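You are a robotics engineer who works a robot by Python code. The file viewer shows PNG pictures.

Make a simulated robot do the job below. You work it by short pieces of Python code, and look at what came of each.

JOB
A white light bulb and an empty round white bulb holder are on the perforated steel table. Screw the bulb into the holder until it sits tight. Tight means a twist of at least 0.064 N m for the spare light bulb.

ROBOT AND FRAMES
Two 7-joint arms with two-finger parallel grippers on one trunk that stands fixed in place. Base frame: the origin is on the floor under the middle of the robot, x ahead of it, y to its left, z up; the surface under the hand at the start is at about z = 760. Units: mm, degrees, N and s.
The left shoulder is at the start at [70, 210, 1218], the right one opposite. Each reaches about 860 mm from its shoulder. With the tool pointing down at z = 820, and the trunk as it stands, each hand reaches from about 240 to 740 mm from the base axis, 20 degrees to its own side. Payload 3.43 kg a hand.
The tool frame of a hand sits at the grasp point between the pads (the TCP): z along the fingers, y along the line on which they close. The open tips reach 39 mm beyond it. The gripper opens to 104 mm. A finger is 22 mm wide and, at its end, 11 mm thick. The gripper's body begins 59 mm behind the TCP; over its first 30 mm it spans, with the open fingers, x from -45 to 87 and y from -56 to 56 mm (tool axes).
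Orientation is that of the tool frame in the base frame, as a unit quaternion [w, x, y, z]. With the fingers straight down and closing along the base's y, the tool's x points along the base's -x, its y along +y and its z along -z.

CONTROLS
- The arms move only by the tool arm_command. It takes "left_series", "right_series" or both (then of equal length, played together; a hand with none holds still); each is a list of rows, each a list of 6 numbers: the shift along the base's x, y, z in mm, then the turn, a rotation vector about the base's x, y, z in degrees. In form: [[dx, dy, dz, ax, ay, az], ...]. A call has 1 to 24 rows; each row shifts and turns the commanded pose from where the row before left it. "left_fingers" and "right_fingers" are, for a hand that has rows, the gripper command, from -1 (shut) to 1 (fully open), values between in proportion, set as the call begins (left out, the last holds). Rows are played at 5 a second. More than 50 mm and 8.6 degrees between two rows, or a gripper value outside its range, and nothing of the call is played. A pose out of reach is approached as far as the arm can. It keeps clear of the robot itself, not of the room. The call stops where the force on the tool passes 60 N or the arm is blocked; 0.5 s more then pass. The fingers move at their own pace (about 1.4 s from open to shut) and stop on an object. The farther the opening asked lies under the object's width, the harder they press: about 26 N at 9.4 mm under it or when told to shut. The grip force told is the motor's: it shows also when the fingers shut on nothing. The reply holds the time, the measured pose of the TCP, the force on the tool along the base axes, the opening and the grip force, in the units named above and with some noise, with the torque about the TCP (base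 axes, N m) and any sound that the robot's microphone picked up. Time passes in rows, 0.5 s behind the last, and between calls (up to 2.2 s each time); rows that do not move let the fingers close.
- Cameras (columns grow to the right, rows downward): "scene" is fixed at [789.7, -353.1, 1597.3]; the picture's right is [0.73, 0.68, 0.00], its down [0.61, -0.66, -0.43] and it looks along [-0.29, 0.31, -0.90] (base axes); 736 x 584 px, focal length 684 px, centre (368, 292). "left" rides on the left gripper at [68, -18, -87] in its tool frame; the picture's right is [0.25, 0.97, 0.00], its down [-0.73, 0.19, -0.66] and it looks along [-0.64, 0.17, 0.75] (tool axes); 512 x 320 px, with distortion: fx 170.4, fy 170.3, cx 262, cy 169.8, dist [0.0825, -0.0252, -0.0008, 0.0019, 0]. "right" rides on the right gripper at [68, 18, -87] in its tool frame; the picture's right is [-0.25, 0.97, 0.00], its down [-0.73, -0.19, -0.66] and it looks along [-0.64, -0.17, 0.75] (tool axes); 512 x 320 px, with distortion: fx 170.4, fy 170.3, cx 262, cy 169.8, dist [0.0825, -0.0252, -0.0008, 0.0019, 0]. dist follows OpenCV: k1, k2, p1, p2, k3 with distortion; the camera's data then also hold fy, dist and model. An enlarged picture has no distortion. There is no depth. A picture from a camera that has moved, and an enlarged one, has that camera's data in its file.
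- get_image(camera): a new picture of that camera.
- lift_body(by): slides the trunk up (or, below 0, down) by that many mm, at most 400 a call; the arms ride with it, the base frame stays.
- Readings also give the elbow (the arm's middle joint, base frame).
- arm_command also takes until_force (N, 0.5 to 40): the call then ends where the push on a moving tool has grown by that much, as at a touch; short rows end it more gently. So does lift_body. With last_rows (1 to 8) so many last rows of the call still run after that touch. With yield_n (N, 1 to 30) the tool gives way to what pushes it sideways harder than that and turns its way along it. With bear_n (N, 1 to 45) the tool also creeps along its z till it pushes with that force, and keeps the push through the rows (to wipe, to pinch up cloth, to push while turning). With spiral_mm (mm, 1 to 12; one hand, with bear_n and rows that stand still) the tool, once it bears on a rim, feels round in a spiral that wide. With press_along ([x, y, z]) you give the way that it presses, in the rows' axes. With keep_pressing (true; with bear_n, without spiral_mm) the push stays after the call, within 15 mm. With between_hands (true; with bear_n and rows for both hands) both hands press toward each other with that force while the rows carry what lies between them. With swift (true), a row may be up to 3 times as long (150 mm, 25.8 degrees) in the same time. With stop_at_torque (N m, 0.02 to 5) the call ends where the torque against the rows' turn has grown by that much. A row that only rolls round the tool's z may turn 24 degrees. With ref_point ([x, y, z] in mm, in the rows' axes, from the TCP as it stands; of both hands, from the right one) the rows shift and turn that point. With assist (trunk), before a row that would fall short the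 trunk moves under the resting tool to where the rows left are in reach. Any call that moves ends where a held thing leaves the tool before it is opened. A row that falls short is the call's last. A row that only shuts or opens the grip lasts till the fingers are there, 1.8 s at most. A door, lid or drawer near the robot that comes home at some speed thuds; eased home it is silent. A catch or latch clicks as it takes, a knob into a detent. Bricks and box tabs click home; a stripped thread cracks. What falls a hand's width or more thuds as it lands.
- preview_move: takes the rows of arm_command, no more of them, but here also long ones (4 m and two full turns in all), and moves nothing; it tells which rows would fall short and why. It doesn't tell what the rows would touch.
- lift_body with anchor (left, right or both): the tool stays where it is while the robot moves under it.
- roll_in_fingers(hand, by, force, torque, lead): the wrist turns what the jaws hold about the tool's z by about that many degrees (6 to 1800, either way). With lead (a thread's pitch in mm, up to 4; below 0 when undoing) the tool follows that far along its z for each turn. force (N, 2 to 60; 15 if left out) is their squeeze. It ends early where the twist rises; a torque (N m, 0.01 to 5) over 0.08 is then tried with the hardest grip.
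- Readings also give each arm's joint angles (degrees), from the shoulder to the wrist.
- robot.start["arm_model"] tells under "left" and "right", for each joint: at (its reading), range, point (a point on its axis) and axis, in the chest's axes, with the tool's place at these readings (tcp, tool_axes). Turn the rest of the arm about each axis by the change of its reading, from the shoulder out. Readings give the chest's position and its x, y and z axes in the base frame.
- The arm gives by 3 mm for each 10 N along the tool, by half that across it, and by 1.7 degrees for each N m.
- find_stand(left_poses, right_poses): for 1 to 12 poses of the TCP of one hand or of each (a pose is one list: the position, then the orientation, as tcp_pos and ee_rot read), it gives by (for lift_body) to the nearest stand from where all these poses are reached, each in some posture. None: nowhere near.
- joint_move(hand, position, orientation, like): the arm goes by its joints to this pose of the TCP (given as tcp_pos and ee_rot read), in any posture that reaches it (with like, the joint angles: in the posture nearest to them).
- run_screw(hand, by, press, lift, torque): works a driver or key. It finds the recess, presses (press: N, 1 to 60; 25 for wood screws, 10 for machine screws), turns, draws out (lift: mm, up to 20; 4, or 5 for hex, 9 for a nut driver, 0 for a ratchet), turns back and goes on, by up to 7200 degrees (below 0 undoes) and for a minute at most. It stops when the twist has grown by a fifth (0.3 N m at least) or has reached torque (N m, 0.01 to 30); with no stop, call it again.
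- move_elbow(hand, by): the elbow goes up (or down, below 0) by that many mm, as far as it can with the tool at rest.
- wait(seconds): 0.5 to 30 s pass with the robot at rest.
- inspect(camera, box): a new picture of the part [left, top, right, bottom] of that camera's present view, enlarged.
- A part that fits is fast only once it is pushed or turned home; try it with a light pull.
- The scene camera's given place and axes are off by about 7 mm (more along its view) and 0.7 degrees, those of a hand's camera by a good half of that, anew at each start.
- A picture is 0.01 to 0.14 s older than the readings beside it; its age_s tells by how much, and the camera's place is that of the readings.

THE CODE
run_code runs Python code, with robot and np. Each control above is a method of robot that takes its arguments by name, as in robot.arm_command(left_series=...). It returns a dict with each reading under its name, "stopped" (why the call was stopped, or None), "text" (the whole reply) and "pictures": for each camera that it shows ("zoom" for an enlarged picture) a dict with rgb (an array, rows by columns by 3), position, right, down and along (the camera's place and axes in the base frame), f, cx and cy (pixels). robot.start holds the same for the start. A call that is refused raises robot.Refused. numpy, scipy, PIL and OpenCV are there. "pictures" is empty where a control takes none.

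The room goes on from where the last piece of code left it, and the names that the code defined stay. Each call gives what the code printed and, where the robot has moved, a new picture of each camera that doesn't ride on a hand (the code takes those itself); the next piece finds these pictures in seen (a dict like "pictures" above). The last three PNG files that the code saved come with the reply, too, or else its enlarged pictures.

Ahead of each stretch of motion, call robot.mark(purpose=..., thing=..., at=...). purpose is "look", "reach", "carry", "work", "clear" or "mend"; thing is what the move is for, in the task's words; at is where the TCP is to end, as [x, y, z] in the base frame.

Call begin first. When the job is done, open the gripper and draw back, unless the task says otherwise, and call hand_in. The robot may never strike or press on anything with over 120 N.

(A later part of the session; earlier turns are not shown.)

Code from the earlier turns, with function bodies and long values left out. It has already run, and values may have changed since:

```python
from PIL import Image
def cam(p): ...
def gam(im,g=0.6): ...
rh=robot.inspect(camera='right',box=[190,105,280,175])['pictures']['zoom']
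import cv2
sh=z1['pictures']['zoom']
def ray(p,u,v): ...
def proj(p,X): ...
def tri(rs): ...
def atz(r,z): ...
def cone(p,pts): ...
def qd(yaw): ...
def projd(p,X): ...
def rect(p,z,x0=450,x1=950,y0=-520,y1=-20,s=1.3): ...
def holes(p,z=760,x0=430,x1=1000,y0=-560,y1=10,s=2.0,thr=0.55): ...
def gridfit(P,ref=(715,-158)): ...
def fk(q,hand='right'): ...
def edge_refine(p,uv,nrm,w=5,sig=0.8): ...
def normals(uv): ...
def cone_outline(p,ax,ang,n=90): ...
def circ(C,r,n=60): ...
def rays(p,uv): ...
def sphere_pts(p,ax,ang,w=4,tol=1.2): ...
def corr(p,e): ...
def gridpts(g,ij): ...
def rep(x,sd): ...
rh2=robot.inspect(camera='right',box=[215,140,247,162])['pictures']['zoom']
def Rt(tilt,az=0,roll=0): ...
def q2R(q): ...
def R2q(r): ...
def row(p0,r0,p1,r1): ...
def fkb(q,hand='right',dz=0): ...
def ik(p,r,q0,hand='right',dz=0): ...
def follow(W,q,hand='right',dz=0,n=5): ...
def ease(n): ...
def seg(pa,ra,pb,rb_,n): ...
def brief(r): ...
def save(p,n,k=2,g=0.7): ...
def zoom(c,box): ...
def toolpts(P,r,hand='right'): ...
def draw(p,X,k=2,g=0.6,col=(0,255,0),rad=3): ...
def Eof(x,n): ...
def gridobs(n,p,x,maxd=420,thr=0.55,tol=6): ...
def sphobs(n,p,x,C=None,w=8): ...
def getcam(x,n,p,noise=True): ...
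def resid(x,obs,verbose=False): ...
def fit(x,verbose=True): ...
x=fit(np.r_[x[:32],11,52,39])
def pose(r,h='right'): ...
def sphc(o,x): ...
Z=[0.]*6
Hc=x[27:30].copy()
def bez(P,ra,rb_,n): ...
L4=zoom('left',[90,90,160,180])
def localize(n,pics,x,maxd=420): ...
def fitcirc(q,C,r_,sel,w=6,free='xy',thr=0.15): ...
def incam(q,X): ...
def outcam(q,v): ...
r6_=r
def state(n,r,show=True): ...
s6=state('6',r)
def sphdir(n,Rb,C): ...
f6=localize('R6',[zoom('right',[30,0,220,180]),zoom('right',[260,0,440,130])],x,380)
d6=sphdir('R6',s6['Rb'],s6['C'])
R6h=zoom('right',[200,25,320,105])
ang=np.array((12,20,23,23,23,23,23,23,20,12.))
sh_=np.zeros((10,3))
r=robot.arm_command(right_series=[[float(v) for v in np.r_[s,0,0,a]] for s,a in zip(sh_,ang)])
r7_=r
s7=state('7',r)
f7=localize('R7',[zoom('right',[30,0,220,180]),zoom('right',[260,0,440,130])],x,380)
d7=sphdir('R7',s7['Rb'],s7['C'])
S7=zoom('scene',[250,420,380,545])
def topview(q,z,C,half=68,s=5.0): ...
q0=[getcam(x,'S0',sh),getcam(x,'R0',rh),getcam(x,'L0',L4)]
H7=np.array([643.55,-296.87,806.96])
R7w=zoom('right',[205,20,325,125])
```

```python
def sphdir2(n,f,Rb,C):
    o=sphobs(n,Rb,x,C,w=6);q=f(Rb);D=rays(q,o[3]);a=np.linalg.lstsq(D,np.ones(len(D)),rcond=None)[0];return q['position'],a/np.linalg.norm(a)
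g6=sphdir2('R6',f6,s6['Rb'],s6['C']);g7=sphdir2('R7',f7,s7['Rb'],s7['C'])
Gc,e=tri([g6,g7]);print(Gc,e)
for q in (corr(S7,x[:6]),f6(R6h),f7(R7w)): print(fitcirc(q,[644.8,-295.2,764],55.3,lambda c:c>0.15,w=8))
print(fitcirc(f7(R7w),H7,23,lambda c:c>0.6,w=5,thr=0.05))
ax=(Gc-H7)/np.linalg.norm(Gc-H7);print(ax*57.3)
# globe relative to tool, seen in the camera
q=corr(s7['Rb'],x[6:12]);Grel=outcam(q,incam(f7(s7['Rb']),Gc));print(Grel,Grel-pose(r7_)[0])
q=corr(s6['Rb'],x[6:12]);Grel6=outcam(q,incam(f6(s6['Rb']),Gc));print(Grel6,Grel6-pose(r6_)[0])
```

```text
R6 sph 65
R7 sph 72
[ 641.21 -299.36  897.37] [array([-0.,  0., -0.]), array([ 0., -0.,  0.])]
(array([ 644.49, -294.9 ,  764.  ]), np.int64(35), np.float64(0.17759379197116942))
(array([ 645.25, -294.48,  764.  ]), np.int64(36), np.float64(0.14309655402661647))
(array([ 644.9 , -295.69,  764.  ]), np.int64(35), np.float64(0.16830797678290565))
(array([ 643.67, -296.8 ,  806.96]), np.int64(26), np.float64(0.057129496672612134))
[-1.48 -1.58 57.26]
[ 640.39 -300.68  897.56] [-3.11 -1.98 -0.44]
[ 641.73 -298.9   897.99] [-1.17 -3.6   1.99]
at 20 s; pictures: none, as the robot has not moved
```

```python
robot.mark(purpose='reach',thing='light bulb',at=[641.,-300.5,897.])
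r=robot.arm_command(right_series=[[-1.3,-0.9,0,0.9,-0.78,0]]*2);
pm,rm=pose(r);Rb=zoom('right',[150,40,370,260]);d=sphdir('R8',Rb,Grel);off=atz(d,897.6)-pm;print(pm,off,rm.apply([0,0,57.3]))
if np.linalg.norm(off[:2])<1.5:
    r=robot.arm_command(right_series=[Z]*3,right_fingers=82/52-1)
brief(r);r8_=r
s8=state('8',r,False);save(s8['Lz'],'l8')
```

```text
R8 sph 70
[ 639.9 -299.5  898.4] [ 1.15 -1.45 -0.8 ] [  1.5    1.73 -57.25]
time_s: 21.1
right_tcp_pos: [639.9, -299.5, 898.4]
right_ee_rot: [-0.001, 0.692, 0.722, 0.02]
right_contact_force: [0.8, -0.1, 0.2]
right_torque: [-0.02, 0.02, -0.01]
right_gripper_width: 104.2
right_grip_force: 0.0
right_joint angles: [98.8, 23.9, -131.3, 55.9, -58.9, 27.3, -145.1]
right_elbow: [399.7, -334.3, 1248.0]
right joints allow a turn about the tool's z of: [340.0, -30.0]
chest position: [6.2, -2.0, 1218.2]
tool z [  1.5    1.73 -57.25] yaw -87.5462087169945
R8 sph 70
globe [ 641.02 -301.14  897.35] rel [ 1.12 -1.64 -1.05] tool [-1.72  1.02  1.03]
L8 grid 164 [-0.09 -0.05] [0.23 0.22]
L8 loc [ 0.08  0.11  0.    0.01 -0.   -0.  ] shift [0.06 0.1  0.07] 0.22463979547733187
(array([ 643.48, -296.92,  806.96]), np.int64(40), np.float64(0.10011794451055778))
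at 21 s; pictures: scene, l8.png
```

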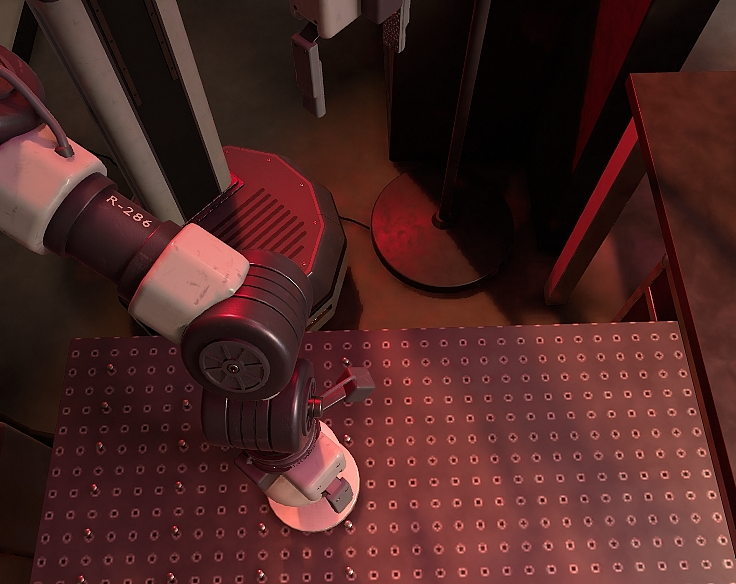

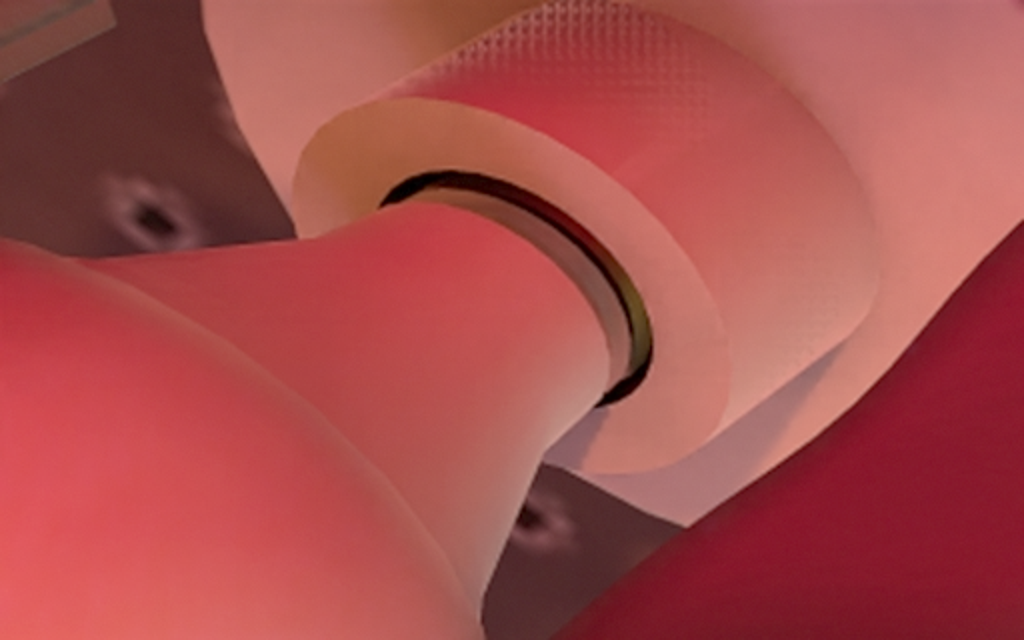

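```python
r=robot.arm_command(right_series=[[0.7,-0.9,0,0,0,0],Z,Z],right_fingers=82/52-1);brief(r)
zax=np.array([1.55,1.8,-57.25]);zax/=np.linalg.norm(zax)
def roll(a,lead=0): return [float(v) for v in np.r_[zax*lead*a/360,zax*a]]
robot.mark(purpose='work',thing='light bulb',at=[641.,-300.,895.])
r=robot.arm_command(right_series=[roll(6,3.6)]+[roll(12,3.6)]*2+[roll(13.5,3.6)]*20+[roll(8,3.6)],bear_n=6,stop_at_torque=0.1);brief(r);r9_=r
s9=state('9',r,False);save(s9['Lz'],'l9')
S9=zoom('scene',[250,420,380,545]);R9w=zoom('right',[205,20,325,125])
f9=localize('R9',[zoom('right',[30,0,220,180]),zoom('right',[260,0,440,130])],x,380)
Image.fromarray(np.hstack([topview(q,768,H7,s=4.5) for q in (corr(S9,x[:6]),f9(R9w))])).save('tv9.png')
```

```text
time_s: 21.7
right_tcp_pos: [640.4, -301.3, 898.3]
right_ee_rot: [-0.001, 0.692, 0.722, 0.021]
right_contact_force: [1.2, 0.1, 0.4]
right_mean force: [0.38, -0.25, 0.84]
right_torque: [-0.02, 0.07, 0.0]
right_gripper_width: 89.0
right_grip_force: 15.4
right_joint angles: [98.6, 23.8, -131.5, 55.3, -58.8, 27.7, -145.5]
right_elbow: [400.6, -330.4, 1246.4]
right joints allow a turn about the tool's z of: [340.0, -30.0]
chest position: [6.1, -1.8, 1218.2]
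time_s: 27.3
right_tcp_pos: [639.9, -300.3, 895.1]
right_ee_rot: [0.01, 0.309, 0.951, 0.014]
right_contact_force: [0.7, 0.1, 4.9]
right_torque: [-0.25, 0.16, -0.03]
right_gripper_width: 89.0
right_grip_force: 15.5
right_joint angles: [83.8, 23.9, -83.7, 35.1, -85.5, -5.5, 136.5]
right_elbow: [404.6, -324.1, 1180.7]
right joints allow a turn about the tool's z of: [30.0, -340.0]
chest position: [5.7, -1.6, 1218.1]
tool z [  1.59   1.17 -57.27] yaw -36.00989380847564
R9 sph 83
globe [ 639.22 -300.19  894.15] rel [-0.68  0.11 -0.95] tool [ 0.63 -0.34  0.93]
L9 grid 164 [-0.14 -0.05] [0.22 0.21]
L9 loc [ 0.1   0.12 -0.02  0.   -0.   -0.01] shift [0.05 0.11 0.09] 0.2141295681711605
(array([ 641.72, -296.7 ,  806.96]), np.int64(41), np.float64(0.16565440077042481))
R9 grid 57 [-0.01 -1.69] [0.25 0.28]
R9 grid 28 [-0.83 -1.33] [0.33 0.3 ]
R9 loc [ 0.48 -0.41 -0.79  0.03  0.05  0.19] shift [-0.16  0.94  0.33] 0.2137338333340161
at 27 s; pictures: scene, l9.png, tv9.png
```

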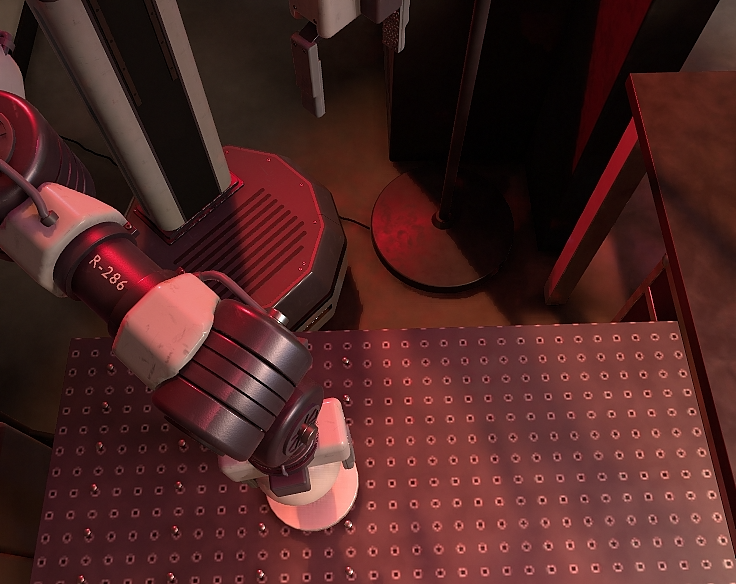

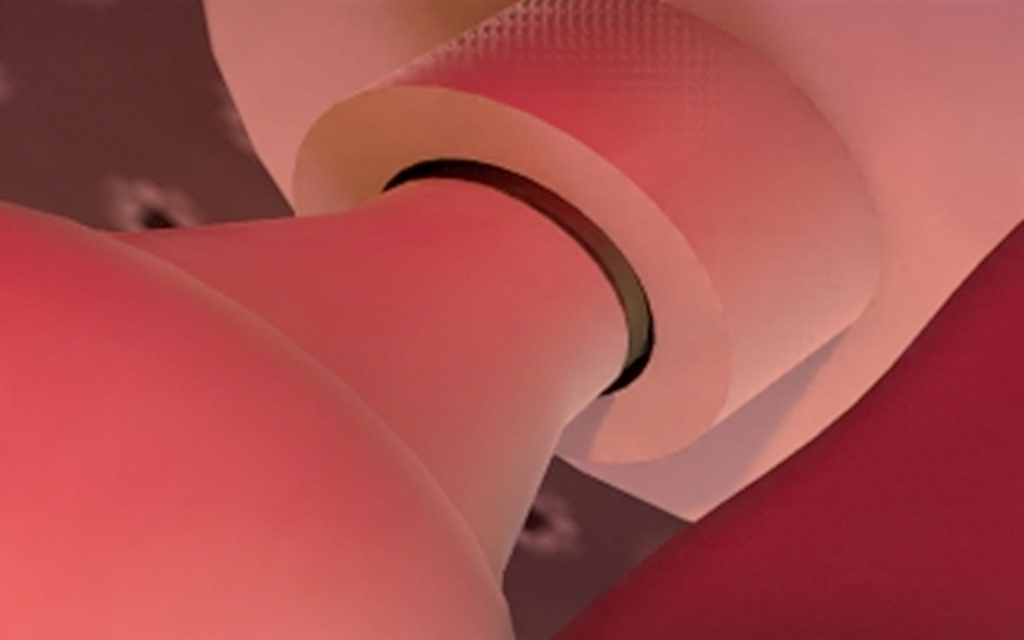

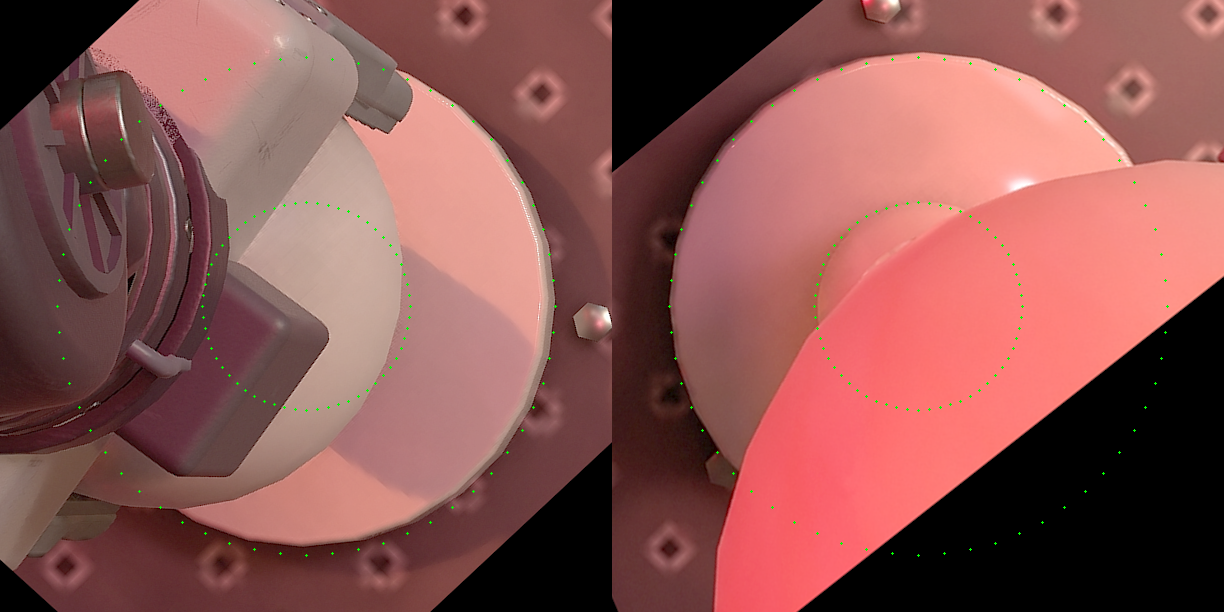

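```python
# bore depth
qs=getcam(x,'S0',sh);a0=np.array([-1.55,-1.8,57.25]);a0/=np.linalg.norm(a0)
qr=getcam(x,'R0',rh2)
for dep in (24,26,28,30,32,34):
    uv=projd(qr,circ(Hc-dep*a0,14.4,180))*2;print(dep,projd(qs,Hc-dep*a0),uv[np.argmax(uv[:,1])])
robot.mark(purpose='work',thing='light bulb',at=[640.,-300.,895.])
r=robot.arm_command(right_series=[Z]+[roll(-a) for a in (10,20,23,23,23,23,23,23,23,23,23,20,12)],right_fingers=1);brief(r);r10_=r
s10=state('10',r,False);save(s10['Lz'],'l10')
S10=zoom('scene',[250,420,380,545]);R10w=zoom('right',[205,20,325,125])
f10=localize('R10',[zoom('right',[30,0,220,180]),zoom('right',[260,0,440,130])],x,380)
Image.fromarray(np.hstack([topview(q,768,H7,s=4.5) for q in (corr(S10,x[:6]),f10(R10w))])).save('tv10.png')
g=sphdir2('R10',f10,s10['Rb'],s10['C']);print('globe',atz(g,894.3))
for q in (corr(S10,x[:6]),f10(R10w)): print(fitcirc(q,[643.8,-295.2,764],55.3,lambda c:c>0.15,w=10))
```

```text
24 [[347.21 279.84]] [608.58 313.72]
26 [[348.17 281.27]] [612.75 298.87]
28 [[349.13 282.7 ]] [616.88 284.14]
30 [[350.09 284.11]] [620.97 269.54]
32 [[351.04 285.53]] [625.03 255.07]
34 [[351.98 286.93]] [629.05 240.71]
time_s: 31.5
right_tcp_pos: [640.8, -299.9, 893.2]
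right_ee_rot: [-0.007, 0.893, 0.45, 0.015]
right_contact_force: [0.8, 0.4, 0.0]
right_torque: [-0.02, 0.01, -0.01]
right_gripper_width: 103.6
right_grip_force: 0.1
right_joint angles: [95.6, 23.7, -126.1, 51.7, -63.1, 24.9, -110.7]
right_elbow: [404.2, -327.7, 1235.2]
right joints allow a turn about the tool's z of: [300.0, -70.0]
chest position: [5.7, -1.0, 1220.3]
tool z [  1.17   1.49 -57.27] yaw -126.5102131719485
R10 sph 77
globe [ 639.46 -299.34  894.29] rel [-1.34  0.56  1.09] tool [-0.31 -1.41 -1.1 ]
L10 grid 167 [-0.5   0.05] [0.28 0.25]
L10 loc [ 0.02  0.12 -0.26 -0.02  0.   -0.02] shift [-0.09  0.    0.28] 0.22339815838757687
(array([ 641.58, -296.76,  806.96]), np.int64(34), np.float64(0.11643746999186533))
R10 grid 26 [-0.01 -0.59] [0.22 0.23]
R10 grid 22 [ 0.12 -0.31] [0.32 0.24]
R10 loc [-0.72 -0.15 -0.26  0.    0.02  0.08] shift [-0.23  0.74  0.11] 0.2316340741502946
R10 sph 77
globe [ 639.19 -298.69  894.3 ]
(array([ 642.76, -295.18,  764.  ]), np.int64(38), np.float64(0.10567171823064214))
(array([ 642.84, -295.41,  764.  ]), np.int64(35), np.float64(0.12890924986534458))
at 31 s; pictures: scene, l10.png, tv10.png
```

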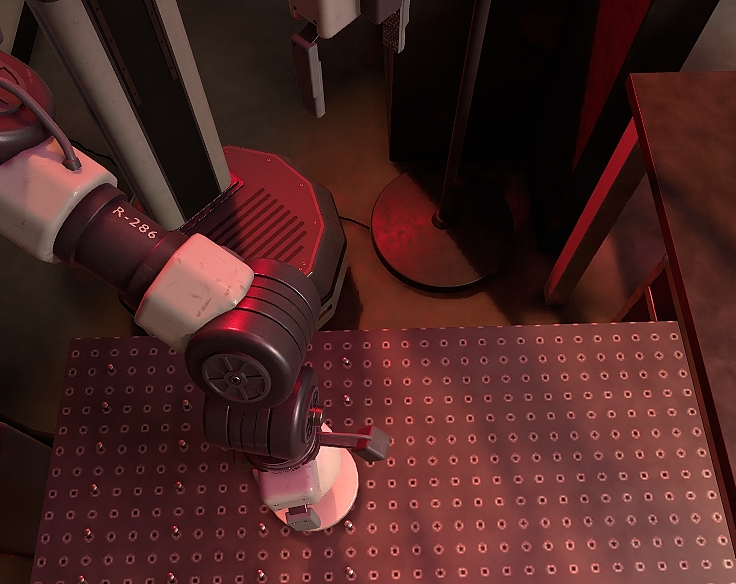

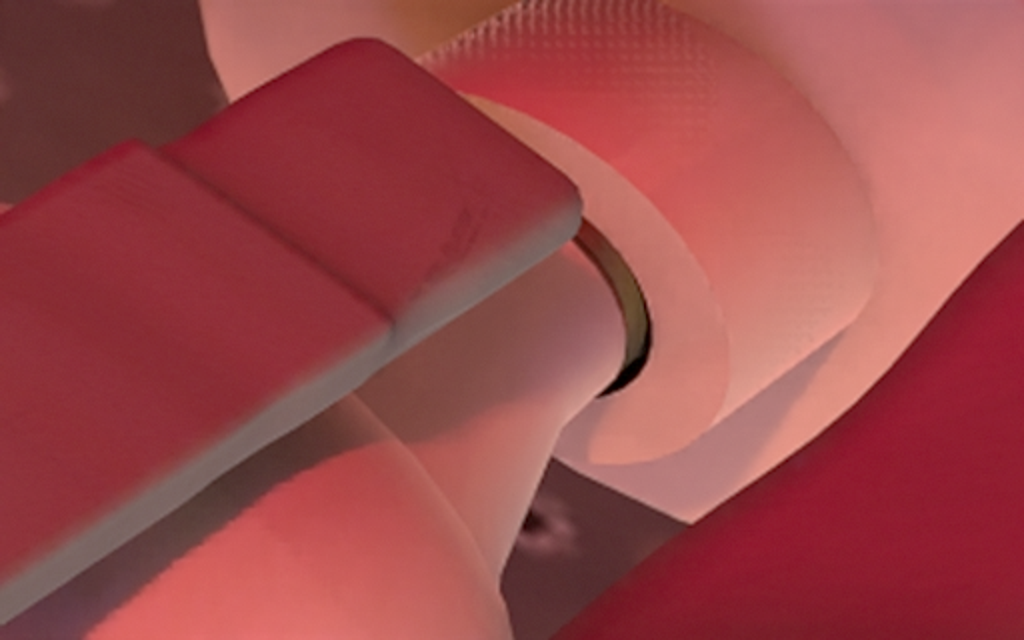

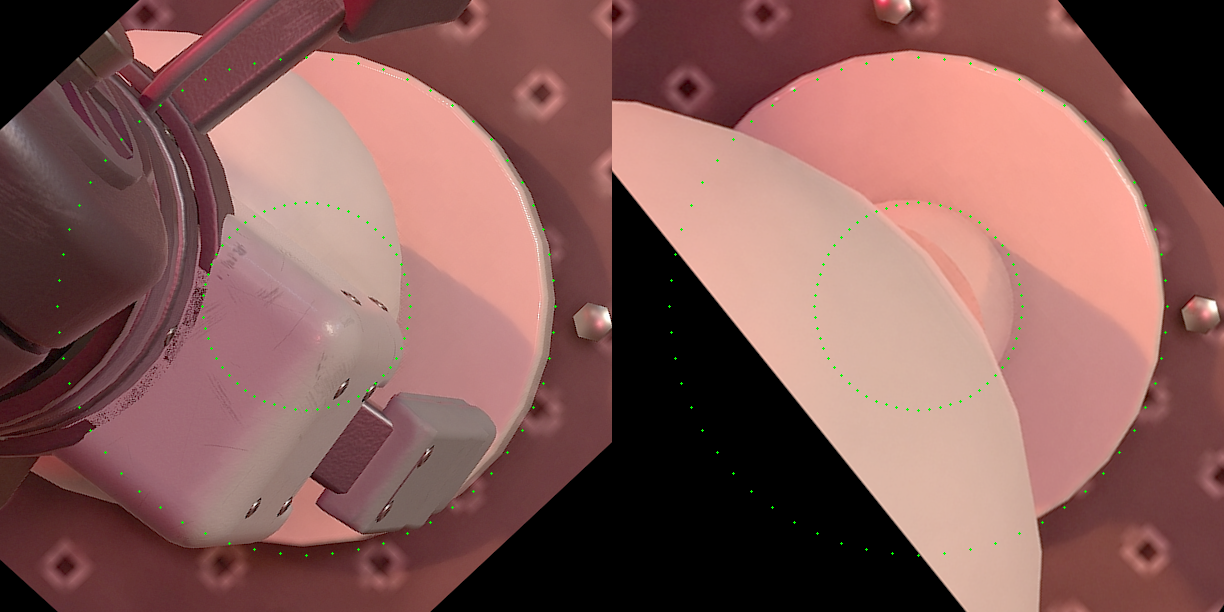

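```python
r=robot.arm_command(right_series=[[-1.0,0.5,0,0,0,0],Z],right_fingers=82/52-1);brief(r)
robot.mark(purpose='work',thing='light bulb',at=[640.,-299.5,891.])
angs=[7]+[13]*8+[10,8,6]+[5]*12;print(sum(angs))
r=robot.arm_command(right_series=[roll(a,3.6) for a in angs],bear_n=6,stop_at_torque=0.09);brief(r);r11_=r
def look(n,r,gz):
    s=state(n,r,False);save(s['Lz'],'l'+n)
    S=zoom('scene',[250,420,380,545]);Rw=zoom('right',[205,20,325,125])
    f=localize('R'+n,[zoom('right',[30,0,220,180]),zoom('right',[260,0,440,130])],x,380)
    Image.fromarray(np.hstack([topview(q,768,H7,s=4.5) for q in (corr(S,x[:6]),f(Rw))])).save('tv'+n+'.png')
    s.update(S=corr(S,x[:6]),Rw=f(Rw),f=f)
    print('twist',np.array(r['right_torque'])@zax)
    return s
s11=look('11',r,892.5)
```

```text
time_s: 32.8
right_tcp_pos: [641.0, -300.6, 892.1]
right_ee_rot: [-0.008, 0.893, 0.449, 0.017]
right_contact_force: [1.0, 1.3, 0.6]
right_torque: [0.04, -0.02, 0.01]
right_gripper_width: 88.7
right_grip_force: 15.3
right_joint angles: [95.8, 24.2, -125.9, 52.5, -63.1, 24.6, -110.5]
right_elbow: [404.5, -330.7, 1236.3]
right joints allow a turn about the tool's z of: [300.0, -70.0]
chest position: [5.9, -2.5, 1220.7]
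195
time_s: 38.0
right_tcp_pos: [640.9, -300.6, 890.0]
right_ee_rot: [0.021, -0.327, 0.945, 0.013]
right_contact_force: [-0.9, -0.5, 6.1]
right_torque: [-0.04, 0.01, -0.01]
right_gripper_width: 88.7
right_grip_force: 15.3
right_joint angles: [82.3, 23.9, -80.3, 33.5, -85.3, -7.5, 60.3]
right_elbow: [402.2, -327.6, 1179.2]
right joints allow a turn about the tool's z of: [110.0, -270.0]
chest position: [4.3, -1.8, 1220.3]
tool z [  1.79   2.19 -57.23] yaw 38.15951920937416
R11 sph 61
globe [ 640.97 -299.87  891.23] rel [0.07 0.73 1.23] tool [-0.57  0.55 -1.2 ]
L11 grid 167 [0.67 0.07] [0.3  0.27]
L11 loc [ 0.64 -1.54 -0.35 -0.11 -0.05 -0.02] shift [-1.5   0.28 -0.75] 0.21887767068655906
(array([ 642.37, -297.67,  806.96]), np.int64(38), np.float64(0.1095727952753105))
R11 grid 53 [0.26 0.23] [0.33 0.23]
R11 grid 21 [ 0.31 -1.33] [0.3  0.46]
R11 loc [-0.31  0.18 -1.11 -0.07  0.09  0.17] shift [-0.45 -0.55  0.92] 0.22005785802993671
twist 0.009223505082250765
at 38 s; pictures: scene, l11.png, tv11.png
```

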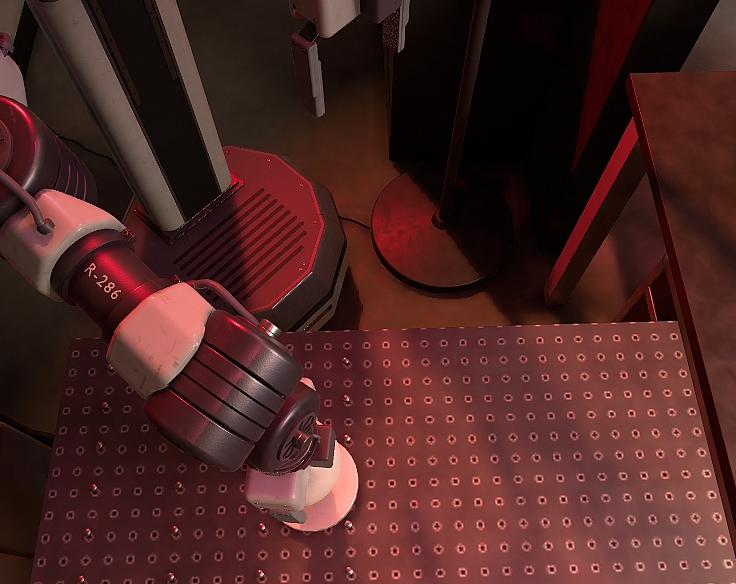

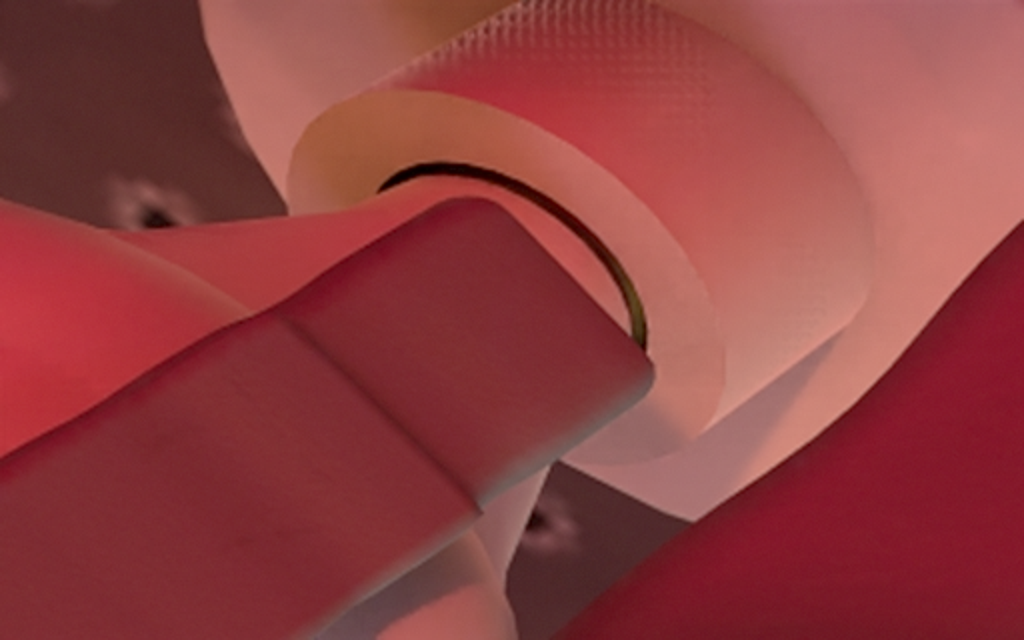

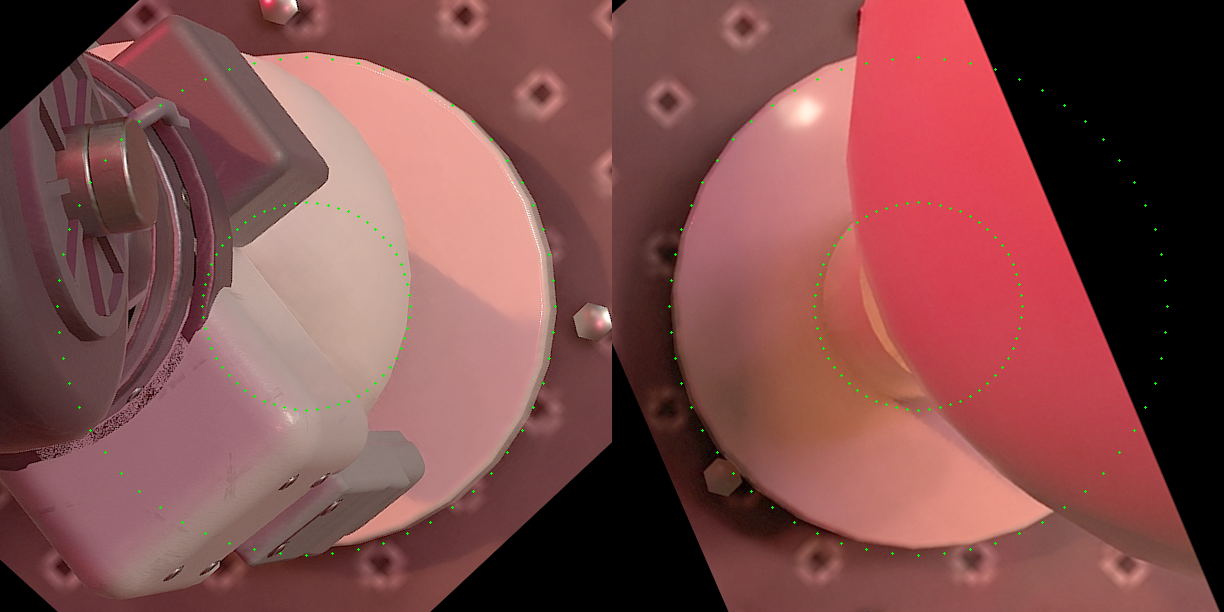

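```python
robot.mark(purpose='work',thing='light bulb',at=[641.,-300.5,889.])
r=robot.arm_command(right_series=[roll(4.2,3.6)]*23,bear_n=6,stop_at_torque=0.09);brief(r);r12_=r
s12=look('12',r,891)
tw=[np.array(robot.get_image(camera='scene').get('right_torque',[np.nan]*3))@zax for _ in range(5)];print(tw)
```

```text
time_s: 40.3
right_tcp_pos: [641.3, -300.8, 889.8]
right_ee_rot: [0.017, -0.118, 0.993, 0.018]
right_contact_force: [-1.6, 0.6, 1.0]
right_torque: [0.08, 0.0, -0.01]
right_gripper_width: 88.7
right_grip_force: 15.8
right_joint angles: [82.5, 24.0, -80.9, 33.7, -85.3, -7.0, 85.2]
right_elbow: [403.9, -328.9, 1182.2]
right joints allow a turn about the tool's z of: [80.0, -290.0]
chest position: [6.5, -0.6, 1221.0]
stopped in row 7 (right hand): the torque grew by the amount asked; the commanded pose is now the measured one
tool z [  1.69   2.28 -57.23] yaw 13.519002487410608
R12 sph 59
globe [ 643.2  -300.48  891.74] rel [1.9  0.32 1.94] tool [-1.99 -0.07 -1.87]
L12 grid 167 [-0.56 -0.29] [0.42 0.55]
L12 loc [ 0.76 -0.02 -0.83 -0.03 -0.01 -0.1 ] shift [-0.72  0.6   0.61] 0.22423424435877515
(array([ 642.65, -297.81,  806.96]), np.int64(38), np.float64(0.12320104414551025))
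R12 grid 52 [ 2.63 -0.25] [0.29 0.22]
R12 grid 23 [ 1.98 -0.18] [0.27 0.2 ]
R12 loc [ 0.05 -1.39 -1.42  0.08 -0.03  0.09] shift [-1.98  0.08  0.09] 0.2395579772181054
twist 0.012155480207734451
[np.float64(nan), np.float64(nan), np.float64(nan), np.float64(nan), np.float64(nan)]
at 40 s; pictures: scene, l12.png, tv12.png
```

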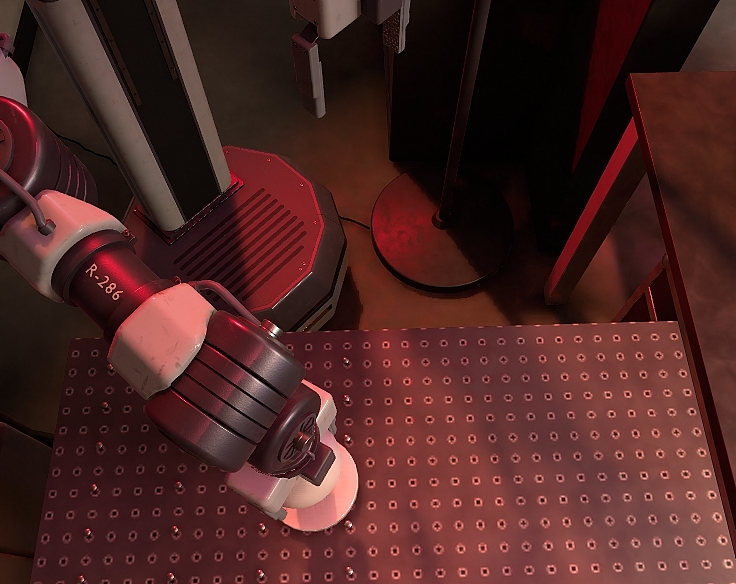

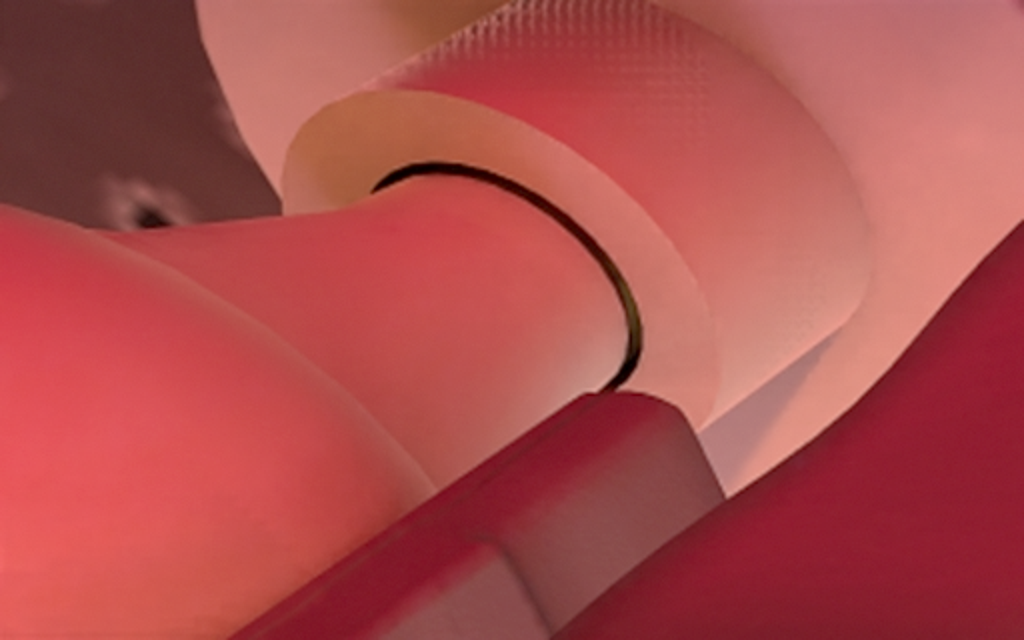

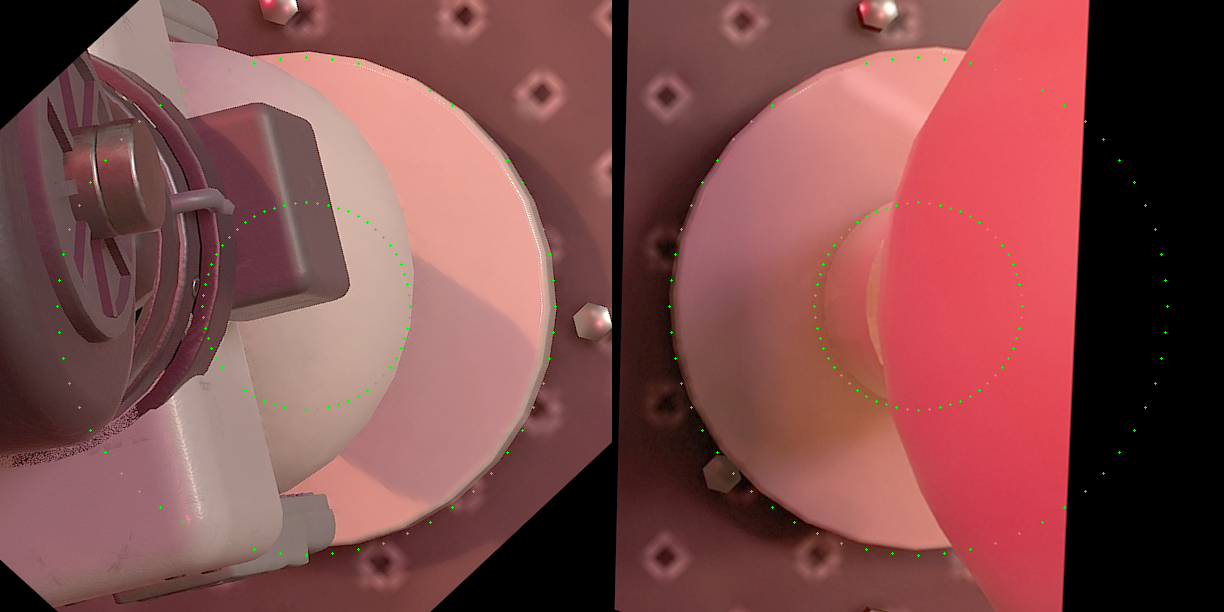

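```python
robot.mark(purpose='work',thing='light bulb',at=[641.,-300.5,889.5])
r=robot.arm_command(right_series=[Z]*2+[roll(1.0)]*5+[Z]*2,bear_n=6,stop_at_torque=0.2);brief(r);r13_=r
s13=look('13',r,891)
print('resisting twist',-np.array(r['right_torque'])@zax)
```

```text
time_s: 40.6
right_tcp_pos: [641.2, -300.8, 889.8]
right_ee_rot: [0.018, -0.119, 0.993, 0.017]
right_contact_force: [0.2, 0.5, 0.7]
right_torque: [0.01, 0.04, -0.01]
right_gripper_width: 89.2
right_grip_force: 15.2
right_joint angles: [82.4, 24.0, -80.9, 33.9, -85.2, -7.0, 85.2]
right_elbow: [403.9, -328.9, 1182.2]
right hand out of reach, approached as far as the arm can: row 1 (row 1: joint 5 at its end (1 is at the shoulder); short by 0.0 mm and 0.0 degrees)
right joints allow a turn about the tool's z of: [80.0, -290.0]
chest position: [6.2, -0.6, 1221.1]
tool z [  1.82   2.18 -57.23] yaw 13.633747465097981
R13 sph 62
globe [ 643.16 -300.48  891.63] rel [1.96 0.32 1.83] tool [-2.06 -0.1  -1.76]
L13 grid 169 [-0.56 -0.12] [0.45 0.57]
L13 loc [ 0.8  -0.11 -1.02 -0.05 -0.01 -0.09] shift [-0.92  0.6   0.69] 0.2265853833669461
(array([ 642.59, -297.8 ,  806.96]), np.int64(37), np.float64(0.12161837094064509))
R13 grid 52 [ 2.55 -0.16] [0.29 0.21]
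R13 grid 23 [ 1.98 -0.24] [0.28 0.2 ]
R13 loc [ 0.2  -1.4  -1.5   0.06 -0.05  0.08] shift [-2.04  0.23  0.15] 0.2474883060634412
twist 0.01151847370725734
resisting twist -0.01151847370725734
at 41 s; pictures: scene, l13.png, tv13.png
```

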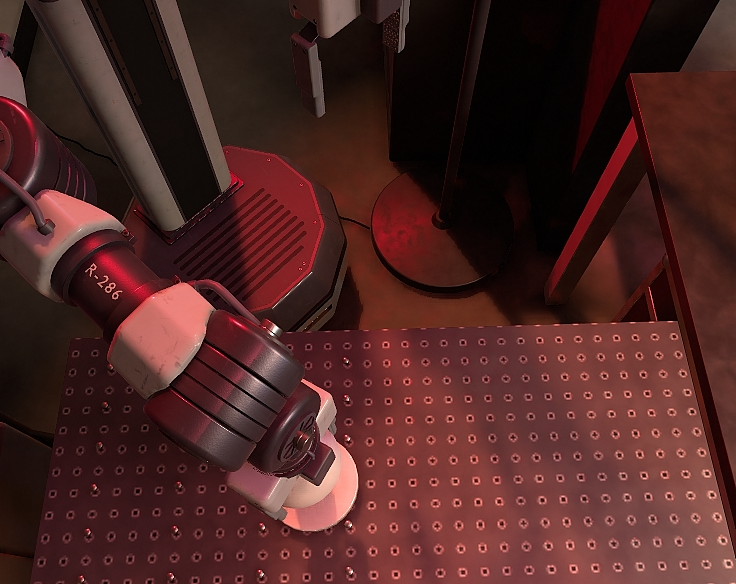

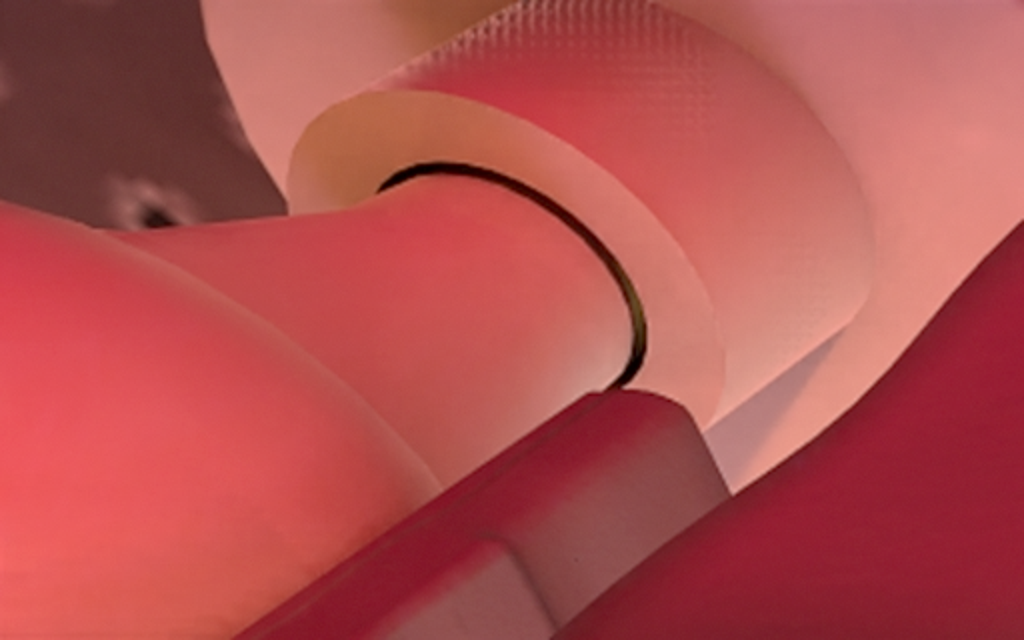

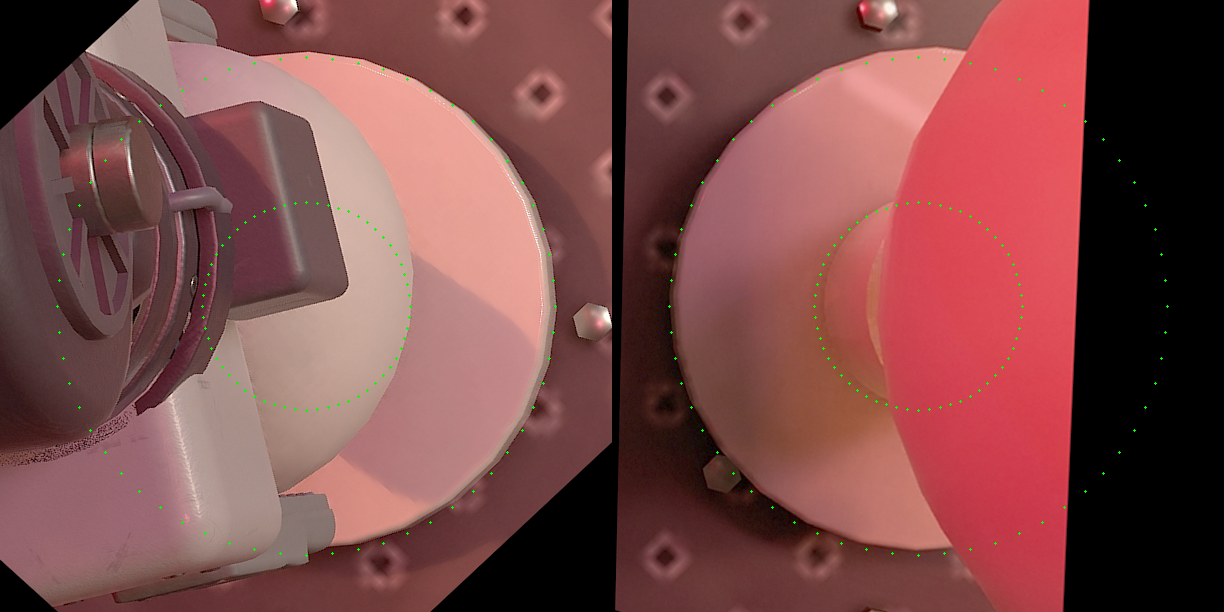

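```python
rows=[roll(a) for a in (0.3,0.3,0.6,1,1,1,1,0.5)]
print(robot.preview_move(right_series=rows)['text'])
r=robot.arm_command(right_series=rows,bear_n=6,stop_at_torque=0.2);brief(r);r14_=r
s14=look('14',r,891)
print('resisting twist',-np.array(r['right_torque'])@zax)
```

```text
every row is in reach
time_s: 41.0
right_tcp_pos: [641.3, -300.8, 889.8]
right_ee_rot: [0.018, -0.119, 0.993, 0.017]
right_contact_force: [-1.6, 0.5, 1.0]
right_torque: [0.07, 0.04, -0.02]
right_gripper_width: 88.9
right_grip_force: 16.4
right_joint angles: [82.4, 24.0, -80.9, 33.8, -85.2, -7.0, 85.2]
right_elbow: [403.9, -328.9, 1182.2]
right hand out of reach, approached as far as the arm can: row 1 (row 1: joint 5 at its end (1 is at the shoulder); short by 0.0 mm and 0.0 degrees)
right joints allow a turn about the tool's z of: [80.0, -290.0]
chest position: [6.3, -0.6, 1221.2]
tool z [  1.82   2.18 -57.23] yaw 13.633747465097981
R14 sph 63
globe [ 643.14 -300.48  891.78] rel [1.84 0.32 1.98] tool [-1.94 -0.07 -1.91]
L14 grid 169 [-0.53 -0.19] [0.44 0.55]
L14 loc [ 0.78 -0.15 -1.02 -0.05 -0.01 -0.09] shift [-0.95  0.57  0.67] 0.22592097304414988
(array([ 642.63, -297.81,  806.96]), np.int64(38), np.float64(0.12228414131249998))
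R14 grid 52 [ 2.54 -0.2 ] [0.3  0.21]
R14 grid 23 [ 1.96 -0.16] [0.28 0.2 ]
R14 loc [ 0.09 -1.4  -1.39  0.07 -0.04  0.07] shift [-1.97  0.13  0.06] 0.2515544348618973
twist 0.023132934695408492
resisting twist -0.023132934695408492
at 41 s; pictures: scene, l14.png, tv14.png
```

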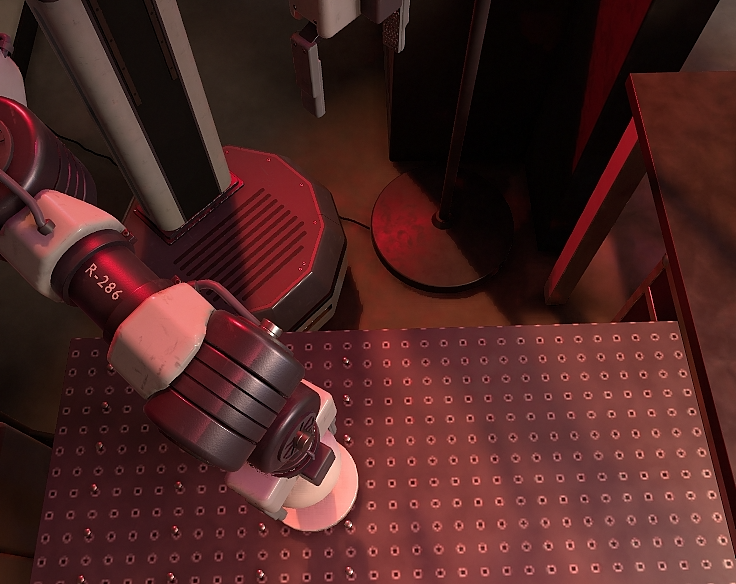

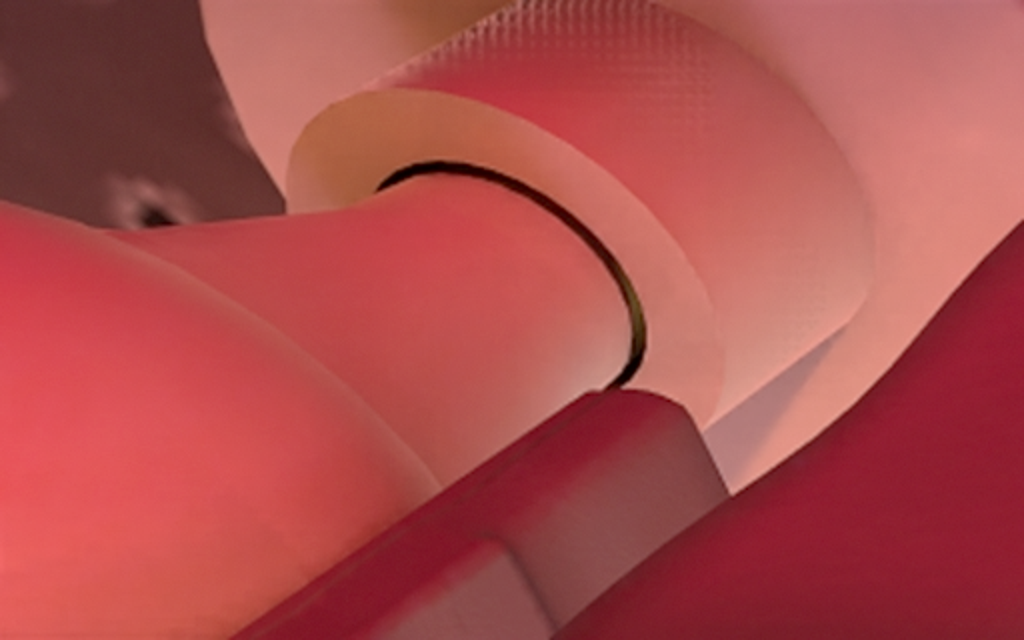

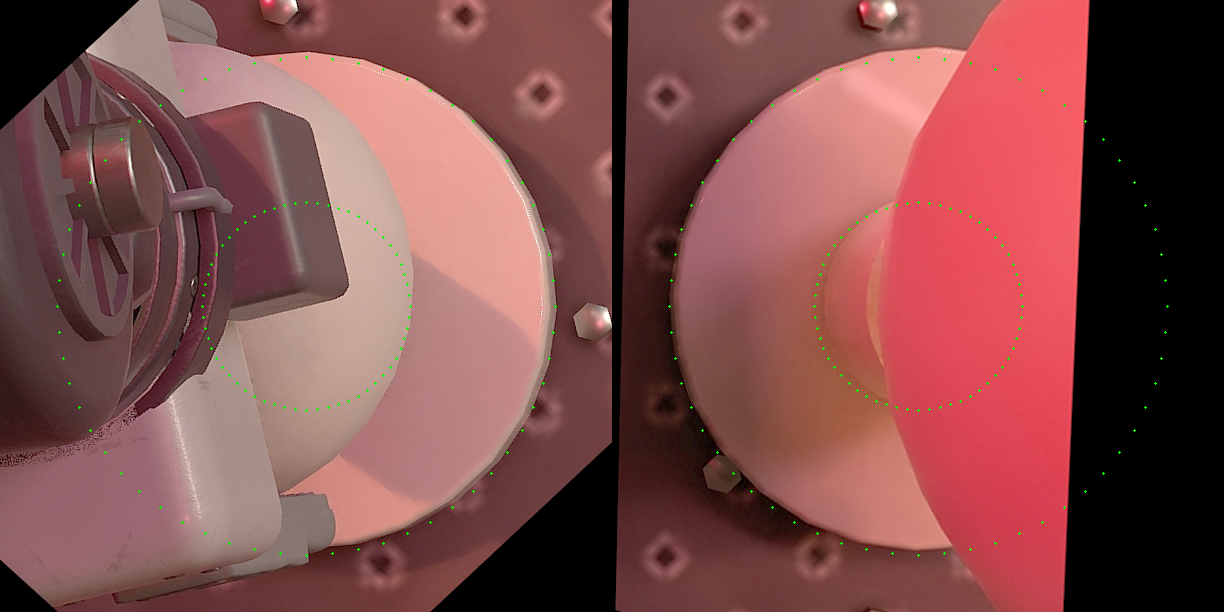

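```python
dn=[float(v) for v in np.r_[zax*1.0,0,0,0]]
rows=[dn,dn]+[roll(a) for a in (1,1,1,1,1)]
r=robot.arm_command(right_series=rows,stop_at_torque=0.2);brief(r);r15_=r
s15=look('15',r,891)
print('resisting twist',-np.array(r['right_torque'])@zax)
```

```text
time_s: 43.7
right_tcp_pos: [640.9, -300.5, 889.7]
right_ee_rot: [0.021, -0.078, 0.997, 0.016]
right_contact_force: [2.0, 0.4, 5.5]
right_torque: [-0.11, -0.01, 0.09]
right_gripper_width: 88.9
right_grip_force: 15.8
right_joint angles: [85.5, 25.7, -93.3, 41.0, -80.4, 2.6, 96.6]
right_elbow: [401.1, -337.2, 1193.6]
right joints allow a turn about the tool's z of: [80.0, -300.0]
chest position: [6.0, -0.3, 1221.0]
tool z [  2.25   2.01 -57.22] yaw 8.910419990491716
R15 sph 68
globe [ 641.66 -300.23  891.5 ] rel [0.76 0.27 1.8 ] tool [-0.87  0.2  -1.76]
L15 grid 166 [-0.37 -0.33] [0.44 0.55]
L15 loc [ 1.02 -0.24 -1.01 -0.05 -0.02 -0.09] shift [-1.07  0.79  0.6 ] 0.21998155099864977
(array([ 642.39, -297.64,  806.96]), np.int64(36), np.float64(0.10514861482163518))
R15 grid 48 [ 1.31 -0.09] [0.32 0.29]
R15 grid 26 [ 0.5  -0.22] [0.46 0.21]
R15 loc [ 0.11 -0.85 -0.86 -0.07 -0.07  0.12] shift [-1.19  0.23  0.05] 0.28231270502698724
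twist -0.09321237586433553
resisting twist 0.09321237586433553
at 44 s; pictures: scene, l15.png, tv15.png
```

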